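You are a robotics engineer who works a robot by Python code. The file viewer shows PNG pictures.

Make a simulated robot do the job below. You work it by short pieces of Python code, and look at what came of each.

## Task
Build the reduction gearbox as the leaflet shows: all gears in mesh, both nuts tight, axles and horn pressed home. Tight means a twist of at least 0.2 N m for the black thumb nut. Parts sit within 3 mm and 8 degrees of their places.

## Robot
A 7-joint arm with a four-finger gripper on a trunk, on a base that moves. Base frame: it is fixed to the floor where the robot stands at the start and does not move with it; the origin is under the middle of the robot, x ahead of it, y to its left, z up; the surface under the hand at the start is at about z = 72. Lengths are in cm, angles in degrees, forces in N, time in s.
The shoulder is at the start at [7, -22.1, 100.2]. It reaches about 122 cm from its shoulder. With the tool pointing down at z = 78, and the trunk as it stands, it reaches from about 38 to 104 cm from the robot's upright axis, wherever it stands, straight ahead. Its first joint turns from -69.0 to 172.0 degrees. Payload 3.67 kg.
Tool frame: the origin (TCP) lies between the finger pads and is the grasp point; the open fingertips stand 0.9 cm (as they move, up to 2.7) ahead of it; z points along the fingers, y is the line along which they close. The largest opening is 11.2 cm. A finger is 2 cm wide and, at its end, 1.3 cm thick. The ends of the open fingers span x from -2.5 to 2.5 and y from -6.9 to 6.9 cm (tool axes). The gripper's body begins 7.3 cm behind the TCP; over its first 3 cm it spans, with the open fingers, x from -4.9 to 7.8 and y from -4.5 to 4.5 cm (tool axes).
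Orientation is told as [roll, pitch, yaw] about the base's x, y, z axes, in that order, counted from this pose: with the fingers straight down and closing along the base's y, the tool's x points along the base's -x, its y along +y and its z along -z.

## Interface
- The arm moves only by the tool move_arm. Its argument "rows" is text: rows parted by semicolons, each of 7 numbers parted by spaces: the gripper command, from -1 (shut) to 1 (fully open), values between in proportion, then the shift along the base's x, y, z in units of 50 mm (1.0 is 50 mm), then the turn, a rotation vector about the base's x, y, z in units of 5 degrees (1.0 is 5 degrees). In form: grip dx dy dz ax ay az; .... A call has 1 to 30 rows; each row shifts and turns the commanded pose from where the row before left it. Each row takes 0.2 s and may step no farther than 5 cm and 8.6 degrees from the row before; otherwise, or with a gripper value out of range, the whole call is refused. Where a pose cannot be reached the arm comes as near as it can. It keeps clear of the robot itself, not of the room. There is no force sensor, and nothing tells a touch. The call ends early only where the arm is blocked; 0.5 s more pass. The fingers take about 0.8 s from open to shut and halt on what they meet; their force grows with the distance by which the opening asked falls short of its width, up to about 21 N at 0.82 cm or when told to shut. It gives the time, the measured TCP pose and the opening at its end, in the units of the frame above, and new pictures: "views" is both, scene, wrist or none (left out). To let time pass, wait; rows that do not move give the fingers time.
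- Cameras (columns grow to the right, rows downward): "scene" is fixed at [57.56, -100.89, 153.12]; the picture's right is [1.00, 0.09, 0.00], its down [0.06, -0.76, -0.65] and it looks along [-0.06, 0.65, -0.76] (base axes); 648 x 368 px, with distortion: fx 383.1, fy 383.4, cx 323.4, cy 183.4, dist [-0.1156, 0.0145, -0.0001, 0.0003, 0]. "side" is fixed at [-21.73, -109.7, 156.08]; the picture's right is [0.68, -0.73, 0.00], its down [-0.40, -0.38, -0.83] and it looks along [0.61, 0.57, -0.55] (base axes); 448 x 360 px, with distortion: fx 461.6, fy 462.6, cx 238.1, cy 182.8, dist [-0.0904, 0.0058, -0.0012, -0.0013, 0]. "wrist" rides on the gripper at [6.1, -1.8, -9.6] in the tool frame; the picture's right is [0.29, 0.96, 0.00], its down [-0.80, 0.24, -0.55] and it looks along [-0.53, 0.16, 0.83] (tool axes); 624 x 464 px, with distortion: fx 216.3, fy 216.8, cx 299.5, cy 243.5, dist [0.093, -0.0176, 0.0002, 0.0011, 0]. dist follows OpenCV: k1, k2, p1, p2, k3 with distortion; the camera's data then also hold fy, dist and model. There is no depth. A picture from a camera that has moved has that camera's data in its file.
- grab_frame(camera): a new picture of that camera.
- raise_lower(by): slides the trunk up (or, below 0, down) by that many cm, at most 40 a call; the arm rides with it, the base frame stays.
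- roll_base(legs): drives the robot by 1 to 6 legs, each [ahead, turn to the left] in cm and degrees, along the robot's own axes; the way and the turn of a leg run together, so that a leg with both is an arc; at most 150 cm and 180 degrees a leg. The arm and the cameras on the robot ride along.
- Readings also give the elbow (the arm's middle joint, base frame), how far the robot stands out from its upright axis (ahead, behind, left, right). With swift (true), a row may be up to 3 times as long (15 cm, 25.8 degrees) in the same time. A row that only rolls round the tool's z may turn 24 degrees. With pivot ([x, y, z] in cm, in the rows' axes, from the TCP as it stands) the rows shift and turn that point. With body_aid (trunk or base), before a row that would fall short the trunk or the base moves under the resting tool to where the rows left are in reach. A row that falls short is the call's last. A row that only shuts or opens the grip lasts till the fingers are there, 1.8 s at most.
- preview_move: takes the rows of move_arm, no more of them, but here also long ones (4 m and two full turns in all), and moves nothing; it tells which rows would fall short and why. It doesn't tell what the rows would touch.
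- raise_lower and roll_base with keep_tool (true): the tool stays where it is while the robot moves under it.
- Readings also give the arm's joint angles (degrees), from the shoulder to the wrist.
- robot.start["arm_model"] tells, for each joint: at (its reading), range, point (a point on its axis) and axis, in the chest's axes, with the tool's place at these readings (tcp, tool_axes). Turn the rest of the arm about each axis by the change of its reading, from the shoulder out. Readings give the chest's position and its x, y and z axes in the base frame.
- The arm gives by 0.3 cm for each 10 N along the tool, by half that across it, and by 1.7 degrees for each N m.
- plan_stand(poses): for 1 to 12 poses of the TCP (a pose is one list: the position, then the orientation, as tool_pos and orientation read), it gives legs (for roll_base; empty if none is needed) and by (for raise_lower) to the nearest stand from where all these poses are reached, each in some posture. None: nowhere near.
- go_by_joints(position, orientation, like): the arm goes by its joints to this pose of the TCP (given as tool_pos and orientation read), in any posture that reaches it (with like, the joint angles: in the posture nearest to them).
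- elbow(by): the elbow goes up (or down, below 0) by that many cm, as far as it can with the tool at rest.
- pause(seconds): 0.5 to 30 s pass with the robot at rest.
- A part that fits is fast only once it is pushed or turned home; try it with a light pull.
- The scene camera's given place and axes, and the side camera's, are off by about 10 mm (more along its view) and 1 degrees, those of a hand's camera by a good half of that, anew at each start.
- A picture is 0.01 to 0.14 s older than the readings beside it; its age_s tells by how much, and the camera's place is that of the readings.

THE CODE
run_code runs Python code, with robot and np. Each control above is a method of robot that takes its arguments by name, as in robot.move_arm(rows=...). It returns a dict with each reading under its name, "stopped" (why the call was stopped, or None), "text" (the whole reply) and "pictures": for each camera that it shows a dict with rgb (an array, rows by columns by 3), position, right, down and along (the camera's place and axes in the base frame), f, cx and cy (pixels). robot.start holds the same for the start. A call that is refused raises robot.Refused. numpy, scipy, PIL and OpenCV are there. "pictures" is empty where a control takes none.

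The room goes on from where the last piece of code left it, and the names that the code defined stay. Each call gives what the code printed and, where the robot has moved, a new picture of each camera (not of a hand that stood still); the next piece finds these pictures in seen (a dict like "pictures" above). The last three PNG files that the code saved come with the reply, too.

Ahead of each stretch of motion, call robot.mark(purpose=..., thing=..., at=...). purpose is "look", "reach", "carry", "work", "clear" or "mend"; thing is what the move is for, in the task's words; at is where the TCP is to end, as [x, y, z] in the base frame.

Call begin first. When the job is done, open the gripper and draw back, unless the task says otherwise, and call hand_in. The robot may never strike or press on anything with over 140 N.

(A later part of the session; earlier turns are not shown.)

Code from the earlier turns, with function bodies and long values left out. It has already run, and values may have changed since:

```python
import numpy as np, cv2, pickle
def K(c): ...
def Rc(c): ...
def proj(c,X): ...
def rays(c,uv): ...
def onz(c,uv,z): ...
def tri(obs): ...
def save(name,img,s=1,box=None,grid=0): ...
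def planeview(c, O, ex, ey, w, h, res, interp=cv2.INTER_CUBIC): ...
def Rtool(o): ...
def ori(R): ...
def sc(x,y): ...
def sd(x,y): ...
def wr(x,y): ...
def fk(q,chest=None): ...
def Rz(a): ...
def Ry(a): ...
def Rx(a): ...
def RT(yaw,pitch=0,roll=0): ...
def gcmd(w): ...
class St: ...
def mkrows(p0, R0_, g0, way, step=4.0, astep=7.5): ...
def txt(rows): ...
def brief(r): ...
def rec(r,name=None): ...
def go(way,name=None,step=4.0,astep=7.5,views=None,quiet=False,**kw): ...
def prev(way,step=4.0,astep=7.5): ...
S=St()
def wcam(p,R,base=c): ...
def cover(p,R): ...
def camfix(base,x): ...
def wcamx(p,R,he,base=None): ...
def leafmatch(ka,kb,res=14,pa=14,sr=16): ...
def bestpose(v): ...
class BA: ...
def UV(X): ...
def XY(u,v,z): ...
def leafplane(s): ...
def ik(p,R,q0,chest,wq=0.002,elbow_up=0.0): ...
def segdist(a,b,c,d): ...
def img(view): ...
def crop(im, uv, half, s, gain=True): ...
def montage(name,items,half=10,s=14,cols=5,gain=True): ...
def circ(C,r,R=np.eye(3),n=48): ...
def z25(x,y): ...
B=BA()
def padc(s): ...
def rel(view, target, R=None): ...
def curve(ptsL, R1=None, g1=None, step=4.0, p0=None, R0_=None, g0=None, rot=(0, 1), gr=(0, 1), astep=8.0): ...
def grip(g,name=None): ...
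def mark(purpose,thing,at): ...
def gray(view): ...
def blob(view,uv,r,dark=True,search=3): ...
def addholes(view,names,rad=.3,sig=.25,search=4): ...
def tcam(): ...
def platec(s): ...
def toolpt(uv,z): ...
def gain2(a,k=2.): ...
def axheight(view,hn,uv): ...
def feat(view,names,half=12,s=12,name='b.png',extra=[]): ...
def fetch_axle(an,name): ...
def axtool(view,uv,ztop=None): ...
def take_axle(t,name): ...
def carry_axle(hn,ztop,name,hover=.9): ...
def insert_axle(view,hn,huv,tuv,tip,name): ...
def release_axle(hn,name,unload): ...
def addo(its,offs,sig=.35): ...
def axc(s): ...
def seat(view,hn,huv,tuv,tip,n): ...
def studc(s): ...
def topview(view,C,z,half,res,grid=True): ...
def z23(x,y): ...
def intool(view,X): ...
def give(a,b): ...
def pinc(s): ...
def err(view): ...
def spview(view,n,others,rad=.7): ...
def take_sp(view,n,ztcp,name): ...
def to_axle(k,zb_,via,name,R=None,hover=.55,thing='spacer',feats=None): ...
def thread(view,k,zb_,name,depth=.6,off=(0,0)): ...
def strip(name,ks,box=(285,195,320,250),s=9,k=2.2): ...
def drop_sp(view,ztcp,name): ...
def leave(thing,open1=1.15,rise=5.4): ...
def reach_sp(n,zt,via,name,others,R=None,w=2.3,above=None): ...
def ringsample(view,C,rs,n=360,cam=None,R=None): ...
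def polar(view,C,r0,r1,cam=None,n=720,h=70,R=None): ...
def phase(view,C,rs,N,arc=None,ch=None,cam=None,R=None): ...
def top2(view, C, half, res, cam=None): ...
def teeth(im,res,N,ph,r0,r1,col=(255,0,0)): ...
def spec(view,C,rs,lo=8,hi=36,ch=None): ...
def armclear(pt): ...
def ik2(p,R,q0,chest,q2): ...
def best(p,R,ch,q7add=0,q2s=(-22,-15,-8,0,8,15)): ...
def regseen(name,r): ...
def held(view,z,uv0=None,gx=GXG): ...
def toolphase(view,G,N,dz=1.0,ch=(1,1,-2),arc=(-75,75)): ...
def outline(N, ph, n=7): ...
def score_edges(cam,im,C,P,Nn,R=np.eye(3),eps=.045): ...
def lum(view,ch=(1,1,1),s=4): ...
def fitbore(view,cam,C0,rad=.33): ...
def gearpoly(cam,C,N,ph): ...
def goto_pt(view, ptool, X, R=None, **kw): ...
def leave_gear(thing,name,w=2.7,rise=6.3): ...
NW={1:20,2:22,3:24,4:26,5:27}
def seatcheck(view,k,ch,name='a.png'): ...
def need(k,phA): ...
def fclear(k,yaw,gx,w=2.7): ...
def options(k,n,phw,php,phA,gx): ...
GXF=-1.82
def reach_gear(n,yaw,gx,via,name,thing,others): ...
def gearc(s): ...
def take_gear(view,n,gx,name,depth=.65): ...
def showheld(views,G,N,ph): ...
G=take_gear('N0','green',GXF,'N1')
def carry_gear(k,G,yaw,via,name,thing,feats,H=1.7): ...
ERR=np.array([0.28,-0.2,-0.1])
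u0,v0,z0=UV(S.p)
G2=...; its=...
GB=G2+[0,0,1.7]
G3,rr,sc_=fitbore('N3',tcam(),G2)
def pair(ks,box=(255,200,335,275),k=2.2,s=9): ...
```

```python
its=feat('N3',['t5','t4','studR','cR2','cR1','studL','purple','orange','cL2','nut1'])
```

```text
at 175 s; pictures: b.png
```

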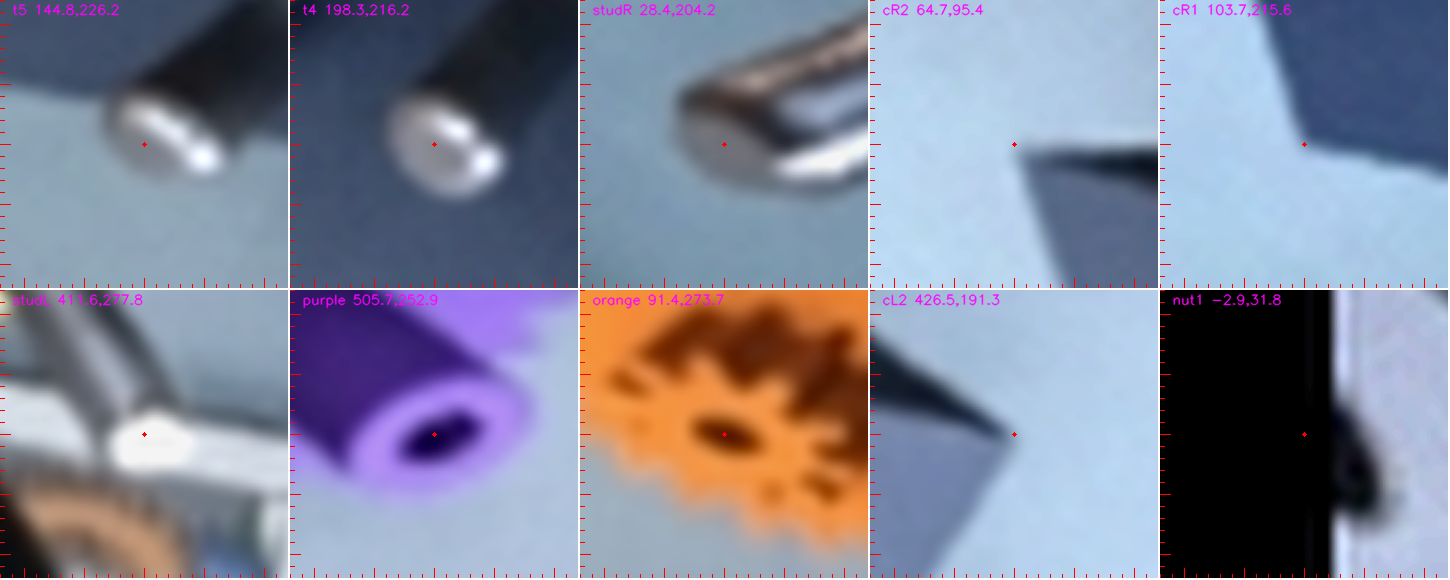

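```python
addo(its,[(.45,.6),(.35,.55),(.3,.5),(.35,.7),(0,.1),(.6,.7),(.55,.3),(.25,.2),(0,.45),None],.35); B.solve(verbose=False)
print(intool('N3',B.X['t2']).round(3),GB.round(3),ori(B.pose('N3')[1]).round(2),B.dv['N3'].round(2))
for k,kk in[('M7',1),('N2',2)]: print(k,intool(k,B.X['t%d'%kk]).round(3))
```

```text
[-1.827  0.01   3.584] [-1.89   0.011  3.751] [ -0.12   0.08 -18.84] [-0.02 -0.02 -0.03 -0.02  0.01 -0.  ]
M7 [ 1.815 -0.021  4.448]
N2 [-1.949 -0.08   4.155]
at 175 s; pictures: none, as the robot has not moved
```

```python
import glob,os
import inspect
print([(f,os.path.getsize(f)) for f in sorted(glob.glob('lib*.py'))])
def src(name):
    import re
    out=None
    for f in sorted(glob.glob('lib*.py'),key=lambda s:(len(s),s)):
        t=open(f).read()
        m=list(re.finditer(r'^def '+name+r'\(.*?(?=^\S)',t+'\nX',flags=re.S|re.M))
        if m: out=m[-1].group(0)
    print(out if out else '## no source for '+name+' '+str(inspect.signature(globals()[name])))
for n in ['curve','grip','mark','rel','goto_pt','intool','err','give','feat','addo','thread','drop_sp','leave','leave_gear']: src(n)
```

```text
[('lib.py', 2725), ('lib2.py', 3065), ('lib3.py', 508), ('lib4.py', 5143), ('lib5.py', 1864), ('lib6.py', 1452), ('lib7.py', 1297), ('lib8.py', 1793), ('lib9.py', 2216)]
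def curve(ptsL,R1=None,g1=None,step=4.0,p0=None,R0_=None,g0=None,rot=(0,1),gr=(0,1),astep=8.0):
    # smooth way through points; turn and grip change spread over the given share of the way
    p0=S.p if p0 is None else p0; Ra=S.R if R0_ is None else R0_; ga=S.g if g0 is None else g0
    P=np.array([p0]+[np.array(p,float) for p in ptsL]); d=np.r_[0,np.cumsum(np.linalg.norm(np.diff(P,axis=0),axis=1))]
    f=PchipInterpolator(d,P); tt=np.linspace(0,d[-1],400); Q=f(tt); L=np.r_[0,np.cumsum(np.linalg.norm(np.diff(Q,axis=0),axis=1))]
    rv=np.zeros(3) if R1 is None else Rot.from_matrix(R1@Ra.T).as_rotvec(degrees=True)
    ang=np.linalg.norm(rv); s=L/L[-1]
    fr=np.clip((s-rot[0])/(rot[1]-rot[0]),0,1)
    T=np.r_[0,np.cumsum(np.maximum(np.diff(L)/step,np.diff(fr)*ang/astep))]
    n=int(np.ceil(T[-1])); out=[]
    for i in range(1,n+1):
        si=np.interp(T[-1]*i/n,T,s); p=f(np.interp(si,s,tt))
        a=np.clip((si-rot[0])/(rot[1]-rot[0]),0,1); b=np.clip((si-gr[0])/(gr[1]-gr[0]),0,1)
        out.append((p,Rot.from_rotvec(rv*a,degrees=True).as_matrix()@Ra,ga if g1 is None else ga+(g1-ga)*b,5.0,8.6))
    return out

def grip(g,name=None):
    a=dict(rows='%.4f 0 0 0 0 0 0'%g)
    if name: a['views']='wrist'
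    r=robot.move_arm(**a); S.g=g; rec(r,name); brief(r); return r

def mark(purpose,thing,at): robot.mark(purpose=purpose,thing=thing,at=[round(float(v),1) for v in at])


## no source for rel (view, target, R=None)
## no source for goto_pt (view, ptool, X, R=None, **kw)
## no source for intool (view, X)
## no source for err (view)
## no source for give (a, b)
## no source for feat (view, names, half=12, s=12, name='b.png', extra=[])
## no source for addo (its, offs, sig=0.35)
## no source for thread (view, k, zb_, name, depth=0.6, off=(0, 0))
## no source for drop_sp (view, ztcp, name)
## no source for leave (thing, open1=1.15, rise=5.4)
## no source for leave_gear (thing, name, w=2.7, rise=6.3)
at 175 s; pictures: none, as the robot has not moved
```

```python
import dis,io
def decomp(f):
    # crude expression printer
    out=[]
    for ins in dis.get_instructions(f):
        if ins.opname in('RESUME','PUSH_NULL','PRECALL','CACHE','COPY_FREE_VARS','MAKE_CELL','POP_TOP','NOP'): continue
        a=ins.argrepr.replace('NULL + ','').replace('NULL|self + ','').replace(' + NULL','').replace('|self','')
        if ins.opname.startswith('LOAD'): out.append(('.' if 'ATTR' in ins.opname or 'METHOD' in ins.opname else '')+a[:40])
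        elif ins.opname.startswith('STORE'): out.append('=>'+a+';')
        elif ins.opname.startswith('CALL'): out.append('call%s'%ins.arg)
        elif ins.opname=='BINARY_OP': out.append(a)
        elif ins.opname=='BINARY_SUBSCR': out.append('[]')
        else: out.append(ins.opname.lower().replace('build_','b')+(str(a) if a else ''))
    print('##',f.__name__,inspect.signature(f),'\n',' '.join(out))
for n in ['rel','goto_pt','intool','err','give','feat','addo','thread','drop_sp','leave','leave_gear','reach_gear','take_gear','carry_gear','seatcheck','need','options','regseen','showheld']: decomp(globals()[n])
```

```text
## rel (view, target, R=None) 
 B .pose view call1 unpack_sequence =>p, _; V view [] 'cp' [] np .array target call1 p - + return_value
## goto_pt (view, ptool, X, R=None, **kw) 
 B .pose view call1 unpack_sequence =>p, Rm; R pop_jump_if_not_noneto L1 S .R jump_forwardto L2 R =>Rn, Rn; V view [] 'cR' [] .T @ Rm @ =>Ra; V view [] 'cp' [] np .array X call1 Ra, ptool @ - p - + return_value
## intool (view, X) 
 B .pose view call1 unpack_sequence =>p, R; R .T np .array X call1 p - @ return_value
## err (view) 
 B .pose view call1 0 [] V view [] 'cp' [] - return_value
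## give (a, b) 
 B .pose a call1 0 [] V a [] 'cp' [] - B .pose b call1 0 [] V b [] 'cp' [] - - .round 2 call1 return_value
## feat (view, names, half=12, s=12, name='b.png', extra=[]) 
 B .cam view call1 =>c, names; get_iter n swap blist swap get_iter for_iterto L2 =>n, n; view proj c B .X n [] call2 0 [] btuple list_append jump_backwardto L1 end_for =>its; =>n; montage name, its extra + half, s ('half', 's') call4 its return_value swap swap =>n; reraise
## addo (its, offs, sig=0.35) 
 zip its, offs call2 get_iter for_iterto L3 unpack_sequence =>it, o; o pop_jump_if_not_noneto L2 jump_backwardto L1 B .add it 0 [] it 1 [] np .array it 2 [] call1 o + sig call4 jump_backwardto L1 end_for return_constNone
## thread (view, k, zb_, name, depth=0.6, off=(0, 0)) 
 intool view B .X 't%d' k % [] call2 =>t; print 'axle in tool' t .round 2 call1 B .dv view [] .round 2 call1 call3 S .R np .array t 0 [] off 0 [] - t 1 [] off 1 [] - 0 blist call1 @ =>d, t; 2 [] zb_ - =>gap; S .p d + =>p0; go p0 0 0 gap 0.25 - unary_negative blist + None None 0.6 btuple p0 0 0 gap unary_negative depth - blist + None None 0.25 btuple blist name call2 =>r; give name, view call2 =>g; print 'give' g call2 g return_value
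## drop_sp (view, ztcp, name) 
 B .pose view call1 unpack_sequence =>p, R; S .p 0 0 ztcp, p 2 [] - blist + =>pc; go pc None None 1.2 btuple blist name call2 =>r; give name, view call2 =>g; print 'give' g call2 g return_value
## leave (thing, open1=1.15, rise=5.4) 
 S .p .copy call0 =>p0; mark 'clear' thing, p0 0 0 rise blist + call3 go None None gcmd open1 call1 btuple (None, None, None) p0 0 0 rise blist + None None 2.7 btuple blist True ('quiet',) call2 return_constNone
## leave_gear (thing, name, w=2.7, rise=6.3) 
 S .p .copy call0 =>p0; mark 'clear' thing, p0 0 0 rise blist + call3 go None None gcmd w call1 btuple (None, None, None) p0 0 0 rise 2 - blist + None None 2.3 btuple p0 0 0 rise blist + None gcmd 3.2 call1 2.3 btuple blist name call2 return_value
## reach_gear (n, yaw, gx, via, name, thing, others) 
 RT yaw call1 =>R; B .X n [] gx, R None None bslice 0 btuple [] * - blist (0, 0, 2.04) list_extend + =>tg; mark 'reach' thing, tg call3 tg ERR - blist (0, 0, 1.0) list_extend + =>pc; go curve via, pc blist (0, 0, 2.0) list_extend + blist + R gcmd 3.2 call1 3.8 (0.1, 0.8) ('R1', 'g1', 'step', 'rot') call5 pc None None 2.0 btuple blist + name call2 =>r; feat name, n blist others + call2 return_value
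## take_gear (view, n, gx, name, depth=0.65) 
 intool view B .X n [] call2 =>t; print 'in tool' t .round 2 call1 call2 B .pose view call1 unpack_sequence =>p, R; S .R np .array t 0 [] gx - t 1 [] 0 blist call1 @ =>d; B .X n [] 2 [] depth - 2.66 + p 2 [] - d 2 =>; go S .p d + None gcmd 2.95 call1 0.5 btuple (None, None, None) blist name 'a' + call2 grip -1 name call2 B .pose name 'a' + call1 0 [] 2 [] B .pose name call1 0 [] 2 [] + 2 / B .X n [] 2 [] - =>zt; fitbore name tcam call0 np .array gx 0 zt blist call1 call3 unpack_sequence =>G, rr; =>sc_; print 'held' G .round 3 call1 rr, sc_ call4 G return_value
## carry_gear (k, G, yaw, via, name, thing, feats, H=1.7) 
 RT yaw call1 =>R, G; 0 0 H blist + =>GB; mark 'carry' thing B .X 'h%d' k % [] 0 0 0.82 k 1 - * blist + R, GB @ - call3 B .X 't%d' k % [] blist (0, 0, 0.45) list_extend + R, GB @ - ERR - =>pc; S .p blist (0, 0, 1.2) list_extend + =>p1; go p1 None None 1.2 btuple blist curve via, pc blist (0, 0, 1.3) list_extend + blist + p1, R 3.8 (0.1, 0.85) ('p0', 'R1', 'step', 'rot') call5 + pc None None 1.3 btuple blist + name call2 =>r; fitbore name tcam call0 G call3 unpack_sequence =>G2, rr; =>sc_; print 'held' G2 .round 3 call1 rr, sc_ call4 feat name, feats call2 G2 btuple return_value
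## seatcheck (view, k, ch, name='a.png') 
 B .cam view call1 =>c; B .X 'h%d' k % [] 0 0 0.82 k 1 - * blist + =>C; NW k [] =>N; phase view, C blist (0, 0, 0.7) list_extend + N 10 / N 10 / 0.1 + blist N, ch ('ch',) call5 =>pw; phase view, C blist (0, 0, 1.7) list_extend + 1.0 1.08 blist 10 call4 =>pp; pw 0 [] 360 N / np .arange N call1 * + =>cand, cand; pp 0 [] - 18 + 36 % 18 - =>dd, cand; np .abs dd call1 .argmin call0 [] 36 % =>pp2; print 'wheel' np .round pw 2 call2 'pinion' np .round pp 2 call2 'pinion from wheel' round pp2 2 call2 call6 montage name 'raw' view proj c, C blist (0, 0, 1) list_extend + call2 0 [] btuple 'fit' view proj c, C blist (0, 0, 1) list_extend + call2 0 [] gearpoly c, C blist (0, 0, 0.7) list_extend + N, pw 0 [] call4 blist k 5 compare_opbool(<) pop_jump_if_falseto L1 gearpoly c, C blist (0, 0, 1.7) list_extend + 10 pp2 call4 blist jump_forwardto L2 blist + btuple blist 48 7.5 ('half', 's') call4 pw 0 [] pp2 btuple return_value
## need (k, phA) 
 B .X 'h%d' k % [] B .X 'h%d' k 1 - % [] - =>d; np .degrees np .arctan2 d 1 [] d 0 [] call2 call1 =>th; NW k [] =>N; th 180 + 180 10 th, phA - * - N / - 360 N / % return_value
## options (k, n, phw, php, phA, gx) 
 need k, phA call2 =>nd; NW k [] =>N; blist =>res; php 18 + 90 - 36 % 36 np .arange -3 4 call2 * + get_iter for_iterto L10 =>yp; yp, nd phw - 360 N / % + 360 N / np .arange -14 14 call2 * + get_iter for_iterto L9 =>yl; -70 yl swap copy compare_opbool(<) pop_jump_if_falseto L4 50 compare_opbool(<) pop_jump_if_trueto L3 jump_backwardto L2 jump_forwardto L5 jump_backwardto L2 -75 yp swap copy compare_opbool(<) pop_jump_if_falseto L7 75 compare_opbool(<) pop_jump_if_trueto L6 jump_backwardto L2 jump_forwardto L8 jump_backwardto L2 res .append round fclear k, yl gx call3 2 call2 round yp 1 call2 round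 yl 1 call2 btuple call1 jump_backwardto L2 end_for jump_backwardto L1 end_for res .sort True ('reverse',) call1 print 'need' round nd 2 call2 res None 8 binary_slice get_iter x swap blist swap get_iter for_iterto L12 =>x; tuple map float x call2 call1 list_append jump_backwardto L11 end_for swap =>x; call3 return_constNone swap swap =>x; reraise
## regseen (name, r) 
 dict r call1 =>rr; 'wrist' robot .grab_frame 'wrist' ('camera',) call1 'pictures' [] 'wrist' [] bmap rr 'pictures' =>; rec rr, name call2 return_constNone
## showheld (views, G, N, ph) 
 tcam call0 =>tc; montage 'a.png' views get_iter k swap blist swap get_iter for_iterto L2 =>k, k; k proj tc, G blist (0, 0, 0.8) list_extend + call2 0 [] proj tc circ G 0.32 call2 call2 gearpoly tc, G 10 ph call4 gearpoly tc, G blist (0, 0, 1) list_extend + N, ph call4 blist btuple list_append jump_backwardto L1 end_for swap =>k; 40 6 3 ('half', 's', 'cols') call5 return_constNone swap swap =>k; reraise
at 175 s; pictures: none, as the robot has not moved
```

```python
p0=S.p.copy(); d=S.R@np.array([0.063,0,0]); print(p0,d, give('N3','N2'))
mark('mend','green gear',B.X['h2']+[0,0,0.82]-S.R@GB)
go([(p0+d*0.3+[0,0,0.4],None,None,0.4),(p0+d+[0,0,0.4],None,None),(None,None,None),(p0+d+[0,0,-0.1],None,None,0.18)],'N4')
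print(give('N4','N2'))
strip('a.png',['N2','N3','N4'])
```

```text
[ 54.13162355 -25.00543736  85.89058664] [-0.0596389   0.02030274  0.        ] [ 0.05 -0.02  0.28]
t 176.7 pos [54.39, -25.17, 85.7] ori [0.0, 0.3, -18.8] open 2.23 q [154.0, 5.7, -1.0, 132.0, -12.4, -22.5, 26.9] chest [0.16, 0.07, 106.12] stopped None
   err [ 0.32 -0.18 -0.09] [0.1  0.28 0.  ]
[ 0.07 -0.03  0.07]
at 177 s; pictures: scene, wrist, side, a.png
```

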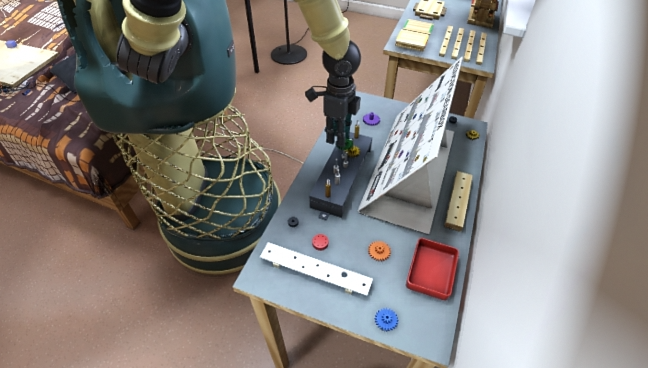

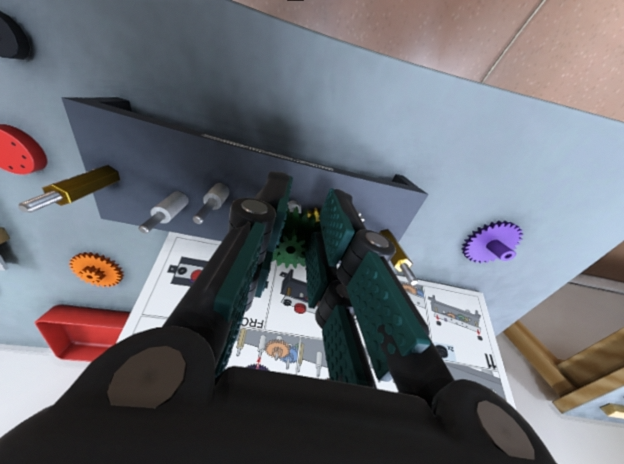

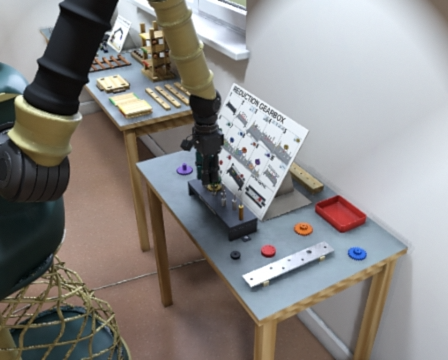

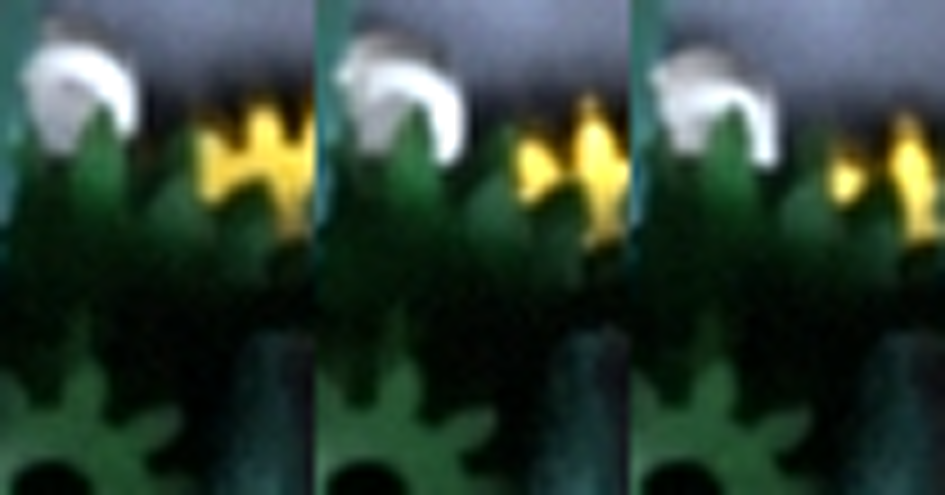

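```python
zp=B.par['zp']
mark('carry','green gear',B.X['h2']+[0,0,0.82]-S.R@GB)
go([(S.p+[0,0,-0.6],None,None,0.3)],'N5',quiet=True); g=give('N5','N2'); print(g)
if g[2]<0.2:
    drop_sp('N5',zp+0.82+GB[2]+1.1,'N6'); print(give('N6','N2'))
    print(intool('N6',B.X['t2']).round(2))
    strip('a.png',['N4','N5','N6'],box=(270,200,320,275),s=6)
```

```text
[ 0.02 -0.08  0.03]
t 178.2 pos [54.43, -25.16, 82.75] ori [0.0, 0.3, -18.8] open 2.23 q [150.5, 5.3, -1.3, 132.0, -12.5, -18.9, 26.9] chest [0.15, -0.06, 106.05] stopped None
   err [ 0.36 -0.17 -0.18] [0.1  0.28 0.  ]
give [ 0.11  0.   -0.  ]
[ 0.12 -0.08  0.03]
[-1.8   0.03  0.37]
at 178 s; pictures: scene, wrist, side, a.png
```

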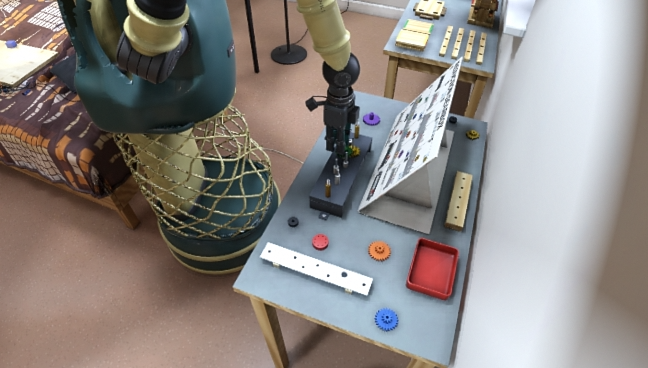

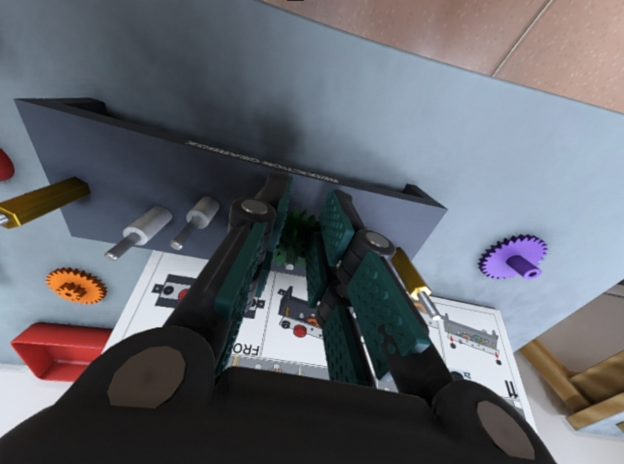

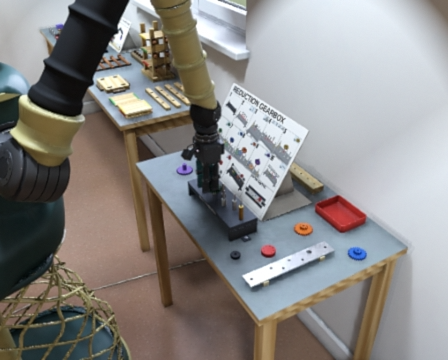

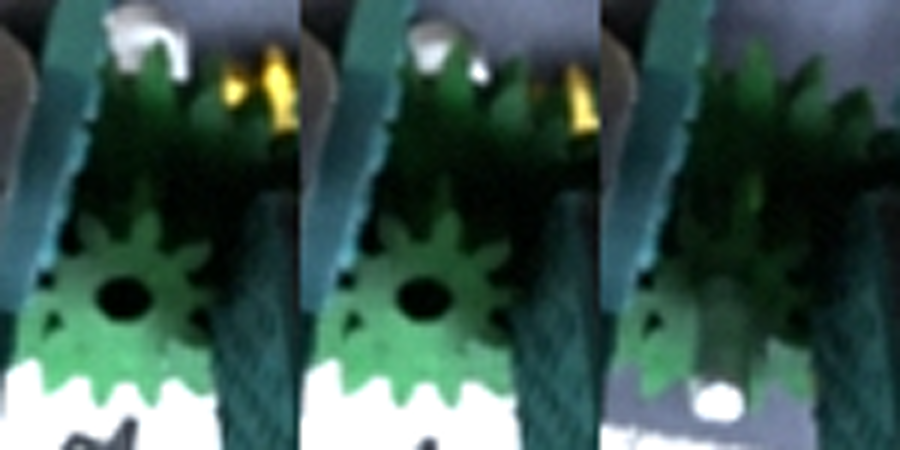

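```python
p,R=B.pose('N6'); t=intool('N6',B.X['t2']); d=S.R@np.array([t[0]-G2[0],t[1]-G2[1],0])*0.8
dz=zp+0.82+GB[2]+0.08-p[2]; print(d,dz)
go([(S.p+d+[0,0,-0.15],None,None,0.2),(S.p+d+[0,0,-0.6],None,None,0.2)],'N7',quiet=True); g=give('N7','N6'); print(g)
if g[2]<0.15:
    go([(S.p+[0,0,dz+0.6],None,None,0.22)],'N8'); print(give('N8','N6'), B.pose('N8')[0][2]-GB[2]-zp)
    strip('a.png',['N6','N7','N8'],box=(270,200,320,275),s=6)
```

```text
[-0.0620786   0.03843298  0.        ] -1.0175052613510047
[-0.03 -0.05  0.09]
t 179.8 pos [54.37, -25.11, 81.8] ori [0.0, 0.0, -18.8] open 2.23 q [149.3, 5.1, -1.4, 132.2, -12.5, -17.3, 27.0] chest [0.14, -0.06, 106.05] stopped None
   err [ 0.36 -0.16 -0.11] [0. 0. 0.]
[-0.03 -0.02 -0.  ] 0.8983481723029172
at 180 s; pictures: scene, wrist, side, a.png
```

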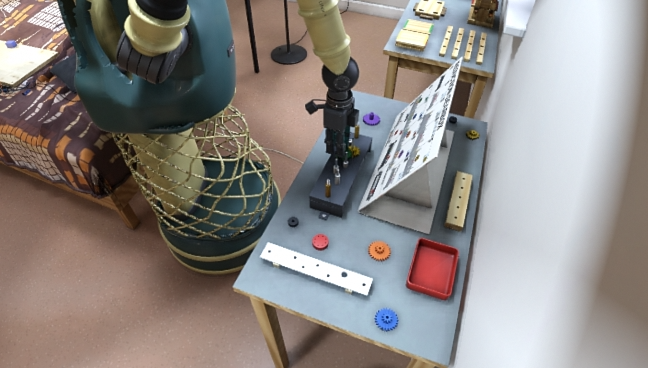

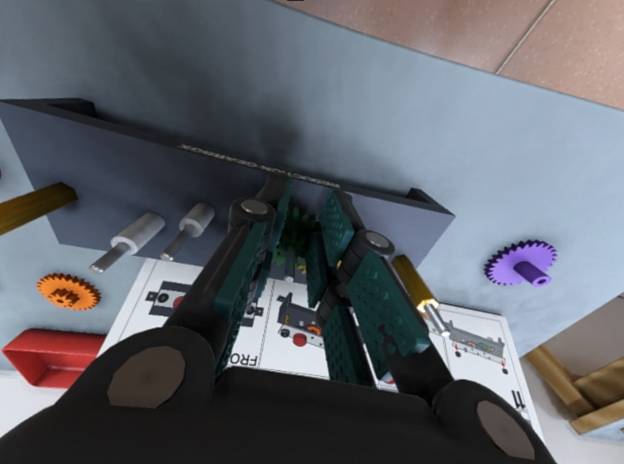

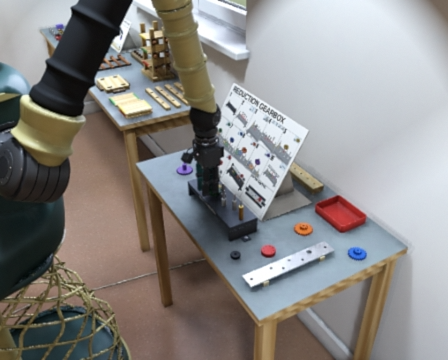

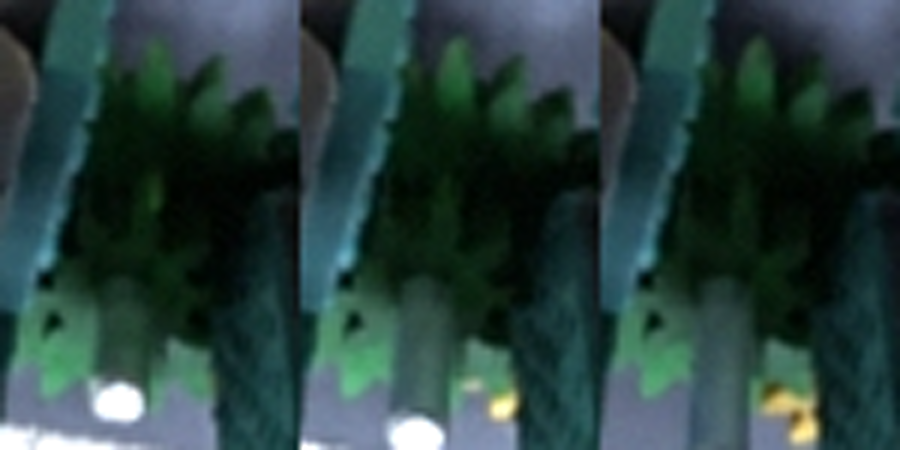

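```python
leave_gear('green gear','N9')
its=feat('N9',['t1','t2','t3','t4','t5','studR','studL','cR1','cR2','orange'])
```

```text
t 181.8 pos [54.27, -25.15, 88.1] ori [-0.1, 0.2, -18.8] open 3.17 q [156.8, 5.8, -1.0, 132.0, -11.6, -25.3, 26.1] chest [0.1, -0.07, 106.05] stopped None
   err [ 0.26 -0.2  -0.11] [-0.03  0.22  0.  ]
at 182 s; pictures: scene, wrist, side, b.png
```

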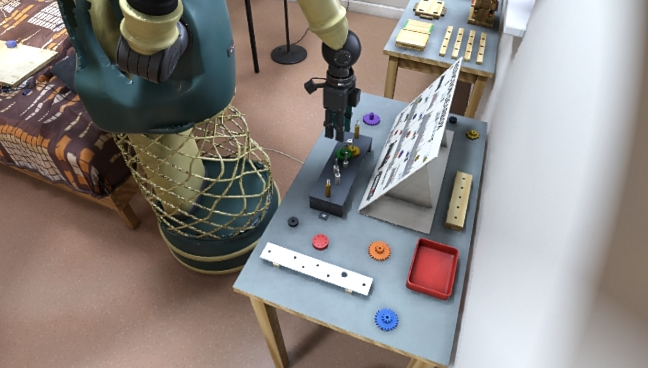

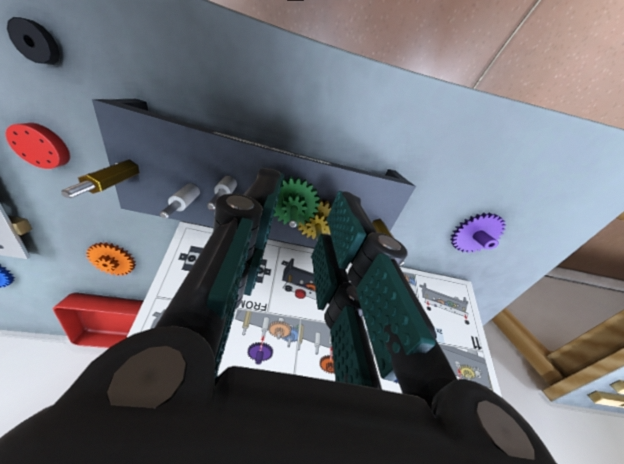

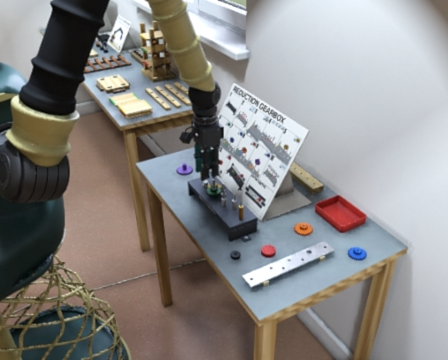

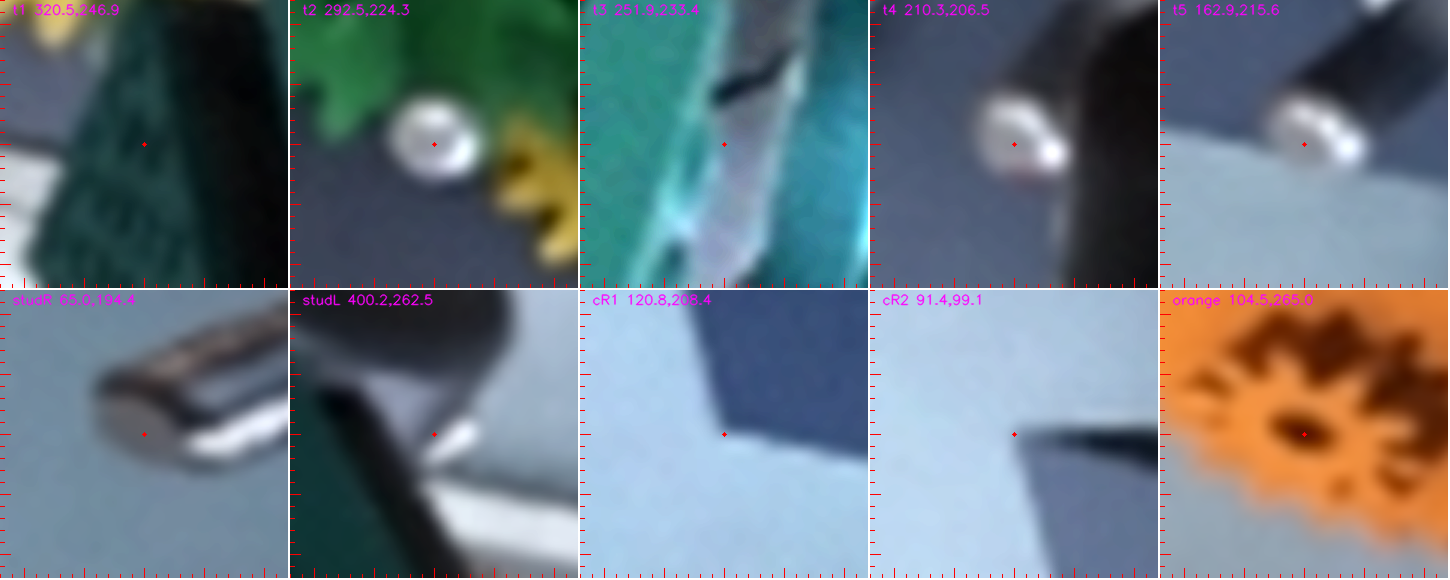

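```python
addo(its,[None,(0,-.2),None,(0.2,-.2),(0.3,-.4),(-.4,-.5),None,(0,-.3),(0,-.4),(-.2,-.3)])
B.solve(verbose=False); print(B.dv['N9'].round(2))
phw2,php2=seatcheck('N9',2,[-1,1,-.3])
print(NW)
options(3,'blue',14.36,20.37,php2,1.82)
options(3,'blue',14.36,20.37,php2,-1.82)
```

```text
[ 0.02 -0.01  0.    0.   -0.    0.04]
wheel [5.08 1.75] pinion [16.96 23.78] pinion from wheel 18.17
{1: 20, 2: 22, 3: 24, 4: 26, 5: 27}
need 10.01 [(0.65, -51.6, -41.0), (0.64, 56.4, -38.0), (0.64, 20.4, -44.0), (0.64, -15.6, -20.0), (0.62, -15.6, -35.0), (0.61, -15.6, -50.0), (0.6, 20.4, -14.0), (0.59, 56.4, -23.0)]
need 10.01 [(0.13, -51.6, -11.0), (0.09, 20.4, -14.0), (0.03, 56.4, -8.0), (-0.08, -15.6, -5.0), (-0.09, -15.6, -20.0), (-0.18, 56.4, -23.0), (-0.29, -51.6, -26.0), (-0.3, 56.4, 37.0)]
at 182 s; pictures: a.png
```

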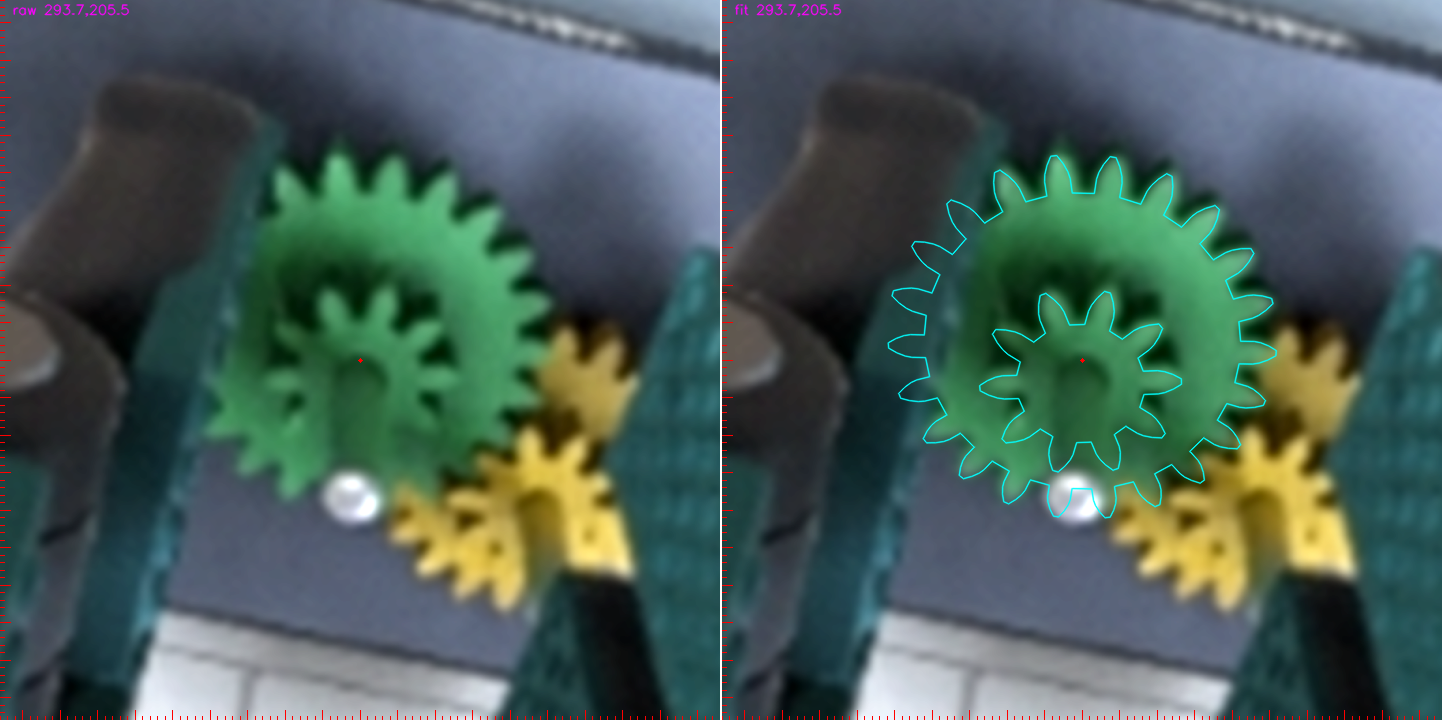

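```python
php2=17.6
its=reach_gear('blue',-15.6,1.82,[XY(63,-24,88.4),XY(78,-41,85)],'O1','blue gear',['orange','plate_end','plate_big','horn'])
```

```text
t 185.7 pos [70.29, -69.55, 76.63] ori [-0.1, 0.3, -15.8] open 3.17 q [134.9, 39.7, -12.6, 83.9, -24.7, -43.6, -4.1] chest [0.05, -0.05, 106.1] stopped None
   err [ 0.4  -0.22 -0.08] [-0.02  0.32 -0.2 ]
at 186 s; pictures: scene, wrist, side, b.png
```

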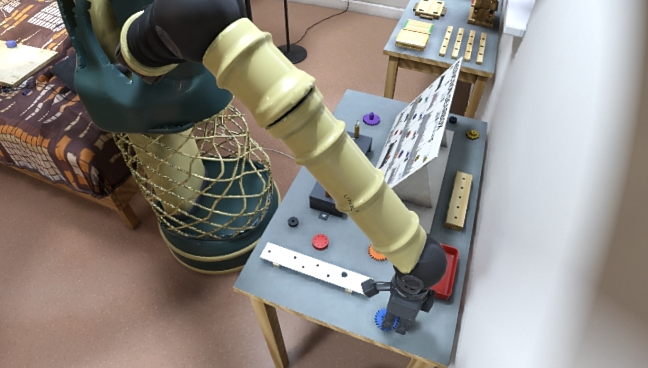

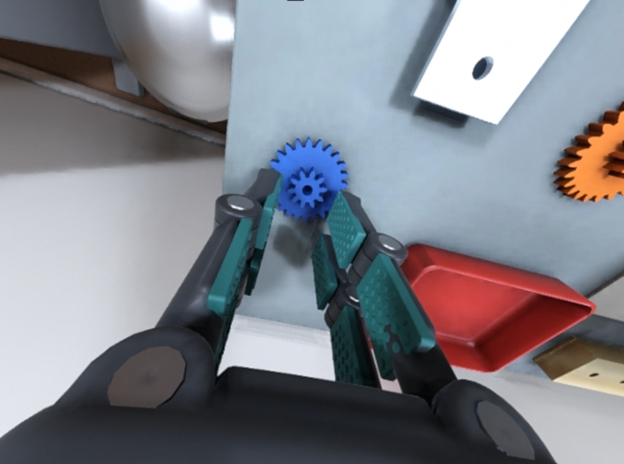

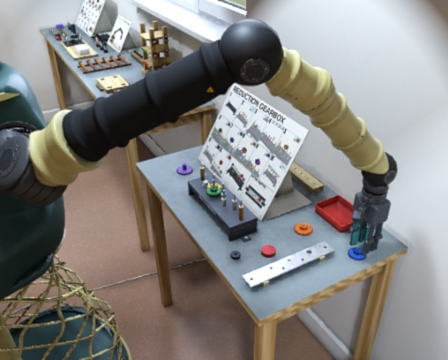

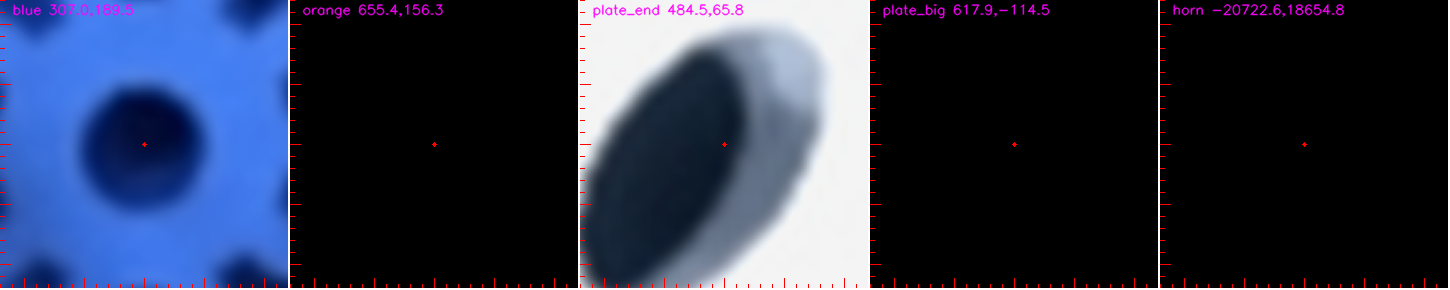

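```python
addo(its[:1],[(-0.1,0.4)]); B.solve(verbose=False); print(B.X['blue'].round(2),B.dv['O1'].round(2),intool('O1',B.X['blue']).round(2))
C=B.X['blue']
print(phase('O1',C,[1.0,1.08],10), phase('O1',C-[0,0,1.0],[2.4,2.5],24,ch=[-1,-.3,1]))
c=B.cam('O1')
pw=phase('O1',C-[0,0,1.0],[2.4,2.5],24,ch=[-1,-.3,1])[0]; pp=phase('O1',C,[1.0,1.08],10)[0]
montage('a.png',[('raw','O1',proj(c,C-[0,0,.7])[0]),('fit','O1',proj(c,C-[0,0,.7])[0],[gearpoly(c,C-[0,0,1.],24,pw),gearpoly(c,C,10,pp)])],half=50,s=7)
```

```text
[ 68.43 -69.04  73.57] [-0.01  0.   -0.01  0.    0.    0.  ] [ 1.85 -0.04  3.08]
(np.float64(20.45046880483882), np.float64(53.208514437660675)) (np.float64(14.403969693960406), np.float64(15.753810670480044))
at 186 s; pictures: a.png
```

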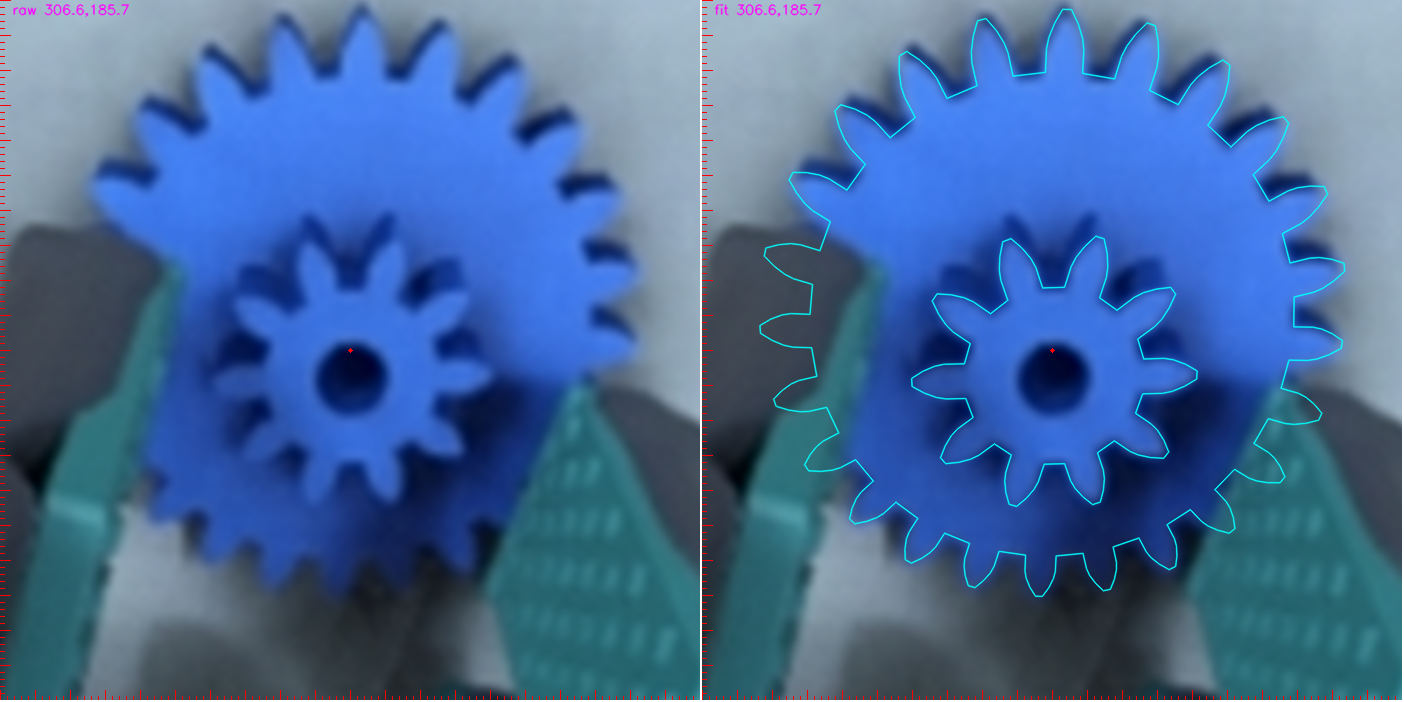

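```python
G=take_gear('O1','blue',1.82,'O2')
tc=tcam()
pw=phase('O2',G+[0,0,1.0],[2.4,2.5],24,arc=(320,30),ch=[-1,-.3,1],cam=tc); pp=phase('O2',G,[1.0,1.08],10,cam=tc); print(pw,pp)
showheld(['O2a','O2'],G,24,pw[0])
```

```text
in tool [ 1.85 -0.04  3.08]
t 186.9 pos [70.1, -69.68, 75.7] ori [0.0, 0.4, -15.7] open 2.97 q [134.0, 40.0, -12.4, 83.7, -24.6, -43.0, -4.3] chest [0.05, -0.05, 106.1] stopped None
   err [ 0.24 -0.33  0.05] [ 0.11  0.39 -0.1 ]
t 187.5 pos [70.12, -69.63, 75.71] ori [0.1, 0.5, -15.7] open 2.25 q [134.0, 40.0, -12.3, 83.7, -24.6, -43.1, -4.3] chest [0.06, -0.06, 106.1] stopped None
held [1.754 0.008 2.12 ] 0.29 0.83
(np.float64(14.206751067247199), np.float64(27.323646006194288)) (np.float64(35.60779673628694), np.float64(39.13670919763754))
at 188 s; pictures: scene, wrist, side, a.png
```

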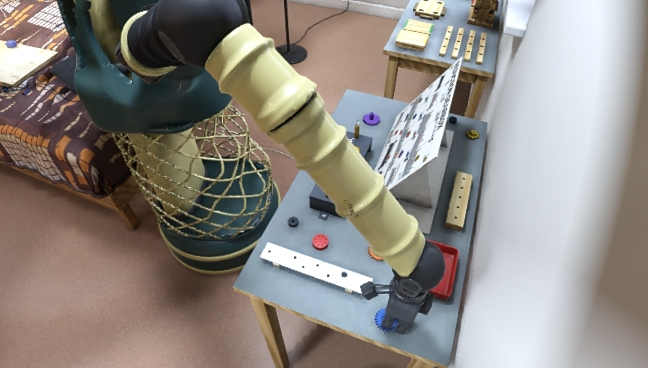

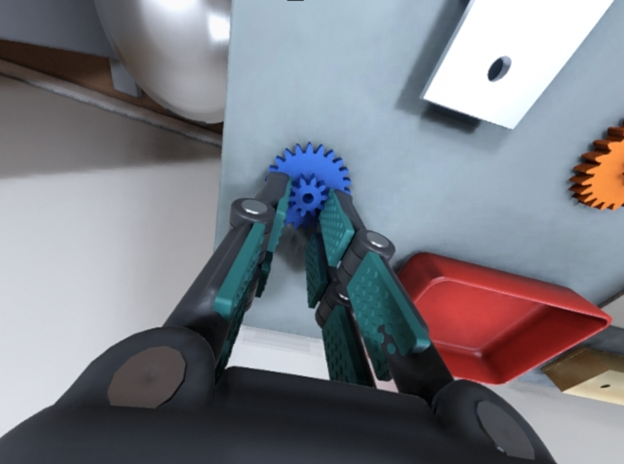

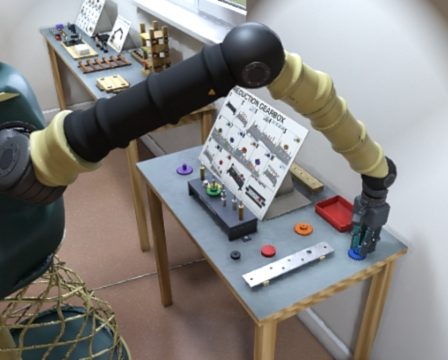

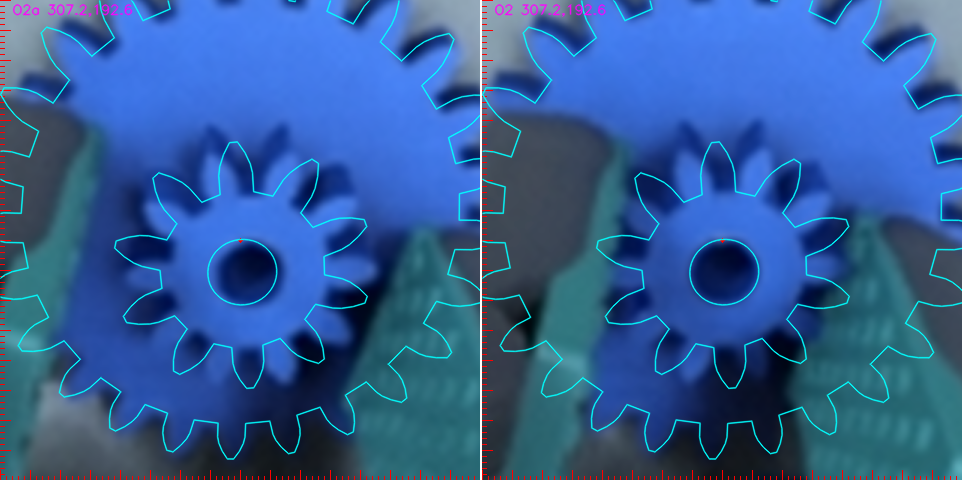

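```python
nd=need(3,php2); yaw=(nd-0.6)%15-30; print(nd,yaw)
its,G2=carry_gear(3,G,yaw,[XY(84.5,-45.5,81),XY(69,-27,88.8),XY(65.3,-17,88.9)],'O3','blue gear',['t2','t4','t5','studR','studL','cR1','cR2','cL2','orange','purple'])
```

```text
10.2579119274384 -20.3420880725616
t 191.7 pos [58.66, -29.56, 86.79] ori [-0.3, 0.2, -20.4] open 2.25 q [152.8, 8.9, -4.2, 125.9, -13.5, -27.0, 24.7] chest [0.05, -0.01, 106.05] stopped None
   err [ 0.39 -0.13 -0.04] [-0.21  0.29 -0.06]
held [1.759 0.008 2.12 ] 0.283 0.94
at 192 s; pictures: scene, wrist, side, b.png
```

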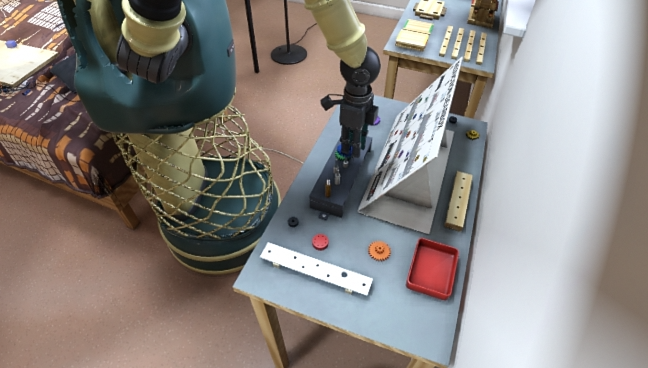

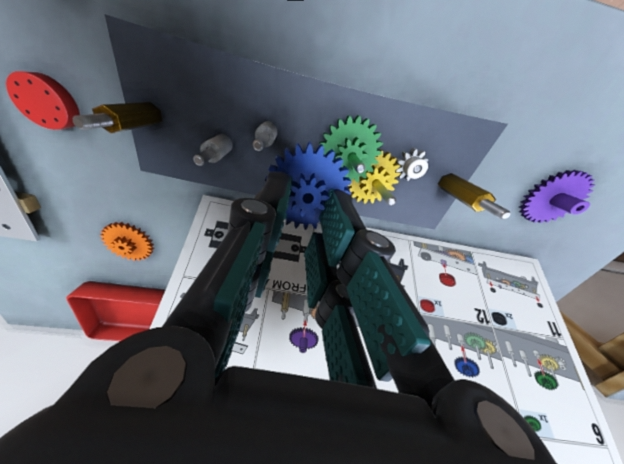

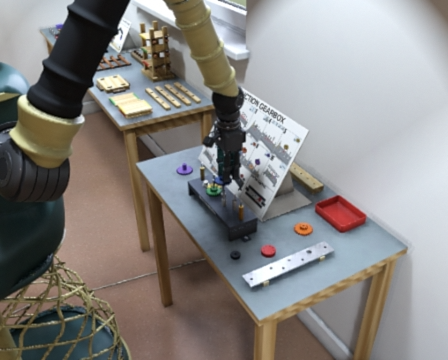

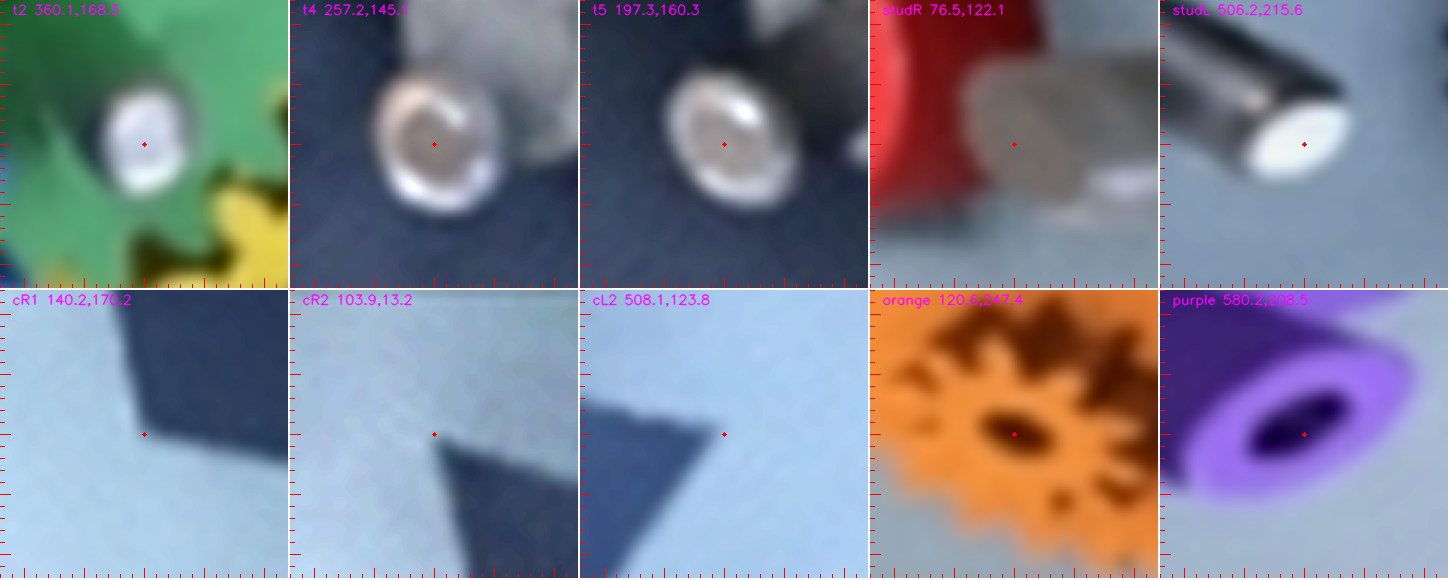

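```python
addo(its,[(0.1,-.2),(.05,-.1),(.2,-.2),None,(-.5,-.3),(0,-.1),(.1,.2),(-.4,-.5),(.2,0),(-.4,-.7)])
B.solve(verbose=False); t=intool('O3',B.X['t3']); print(t.round(3),B.dv['O3'].round(2),G2)
GB=G2+[0,0,1.7]
d=S.R@np.array([t[0]-G2[0],t[1]-G2[1],0]); gap=t[2]-GB[2]; print(d,gap)
go([(S.p+d+[0,0,-(gap-0.2)],None,None,0.4)],'O4')
its=feat('O4',['t2','t4','t5','t1','studL','cR1','cR2','cL2','orange','purple'])
```

```text
[ 1.773 -0.057  4.261] [ 0.   -0.01  0.03  0.04 -0.03 -0.04] [1.75883391 0.00828557 2.11972564]
[-0.03617693 -0.05647313  0.        ] 0.44083303611192015
t 192.3 pos [58.61, -29.67, 86.53] ori [-0.3, 0.2, -20.4] open 2.25 q [152.5, 8.9, -4.3, 125.8, -13.5, -26.8, 24.7] chest [0.06, -0.01, 106.05] stopped None
   err [ 0.38 -0.18 -0.06] [-0.21  0.29 -0.06]
at 192 s; pictures: scene, wrist, side, b.png
```

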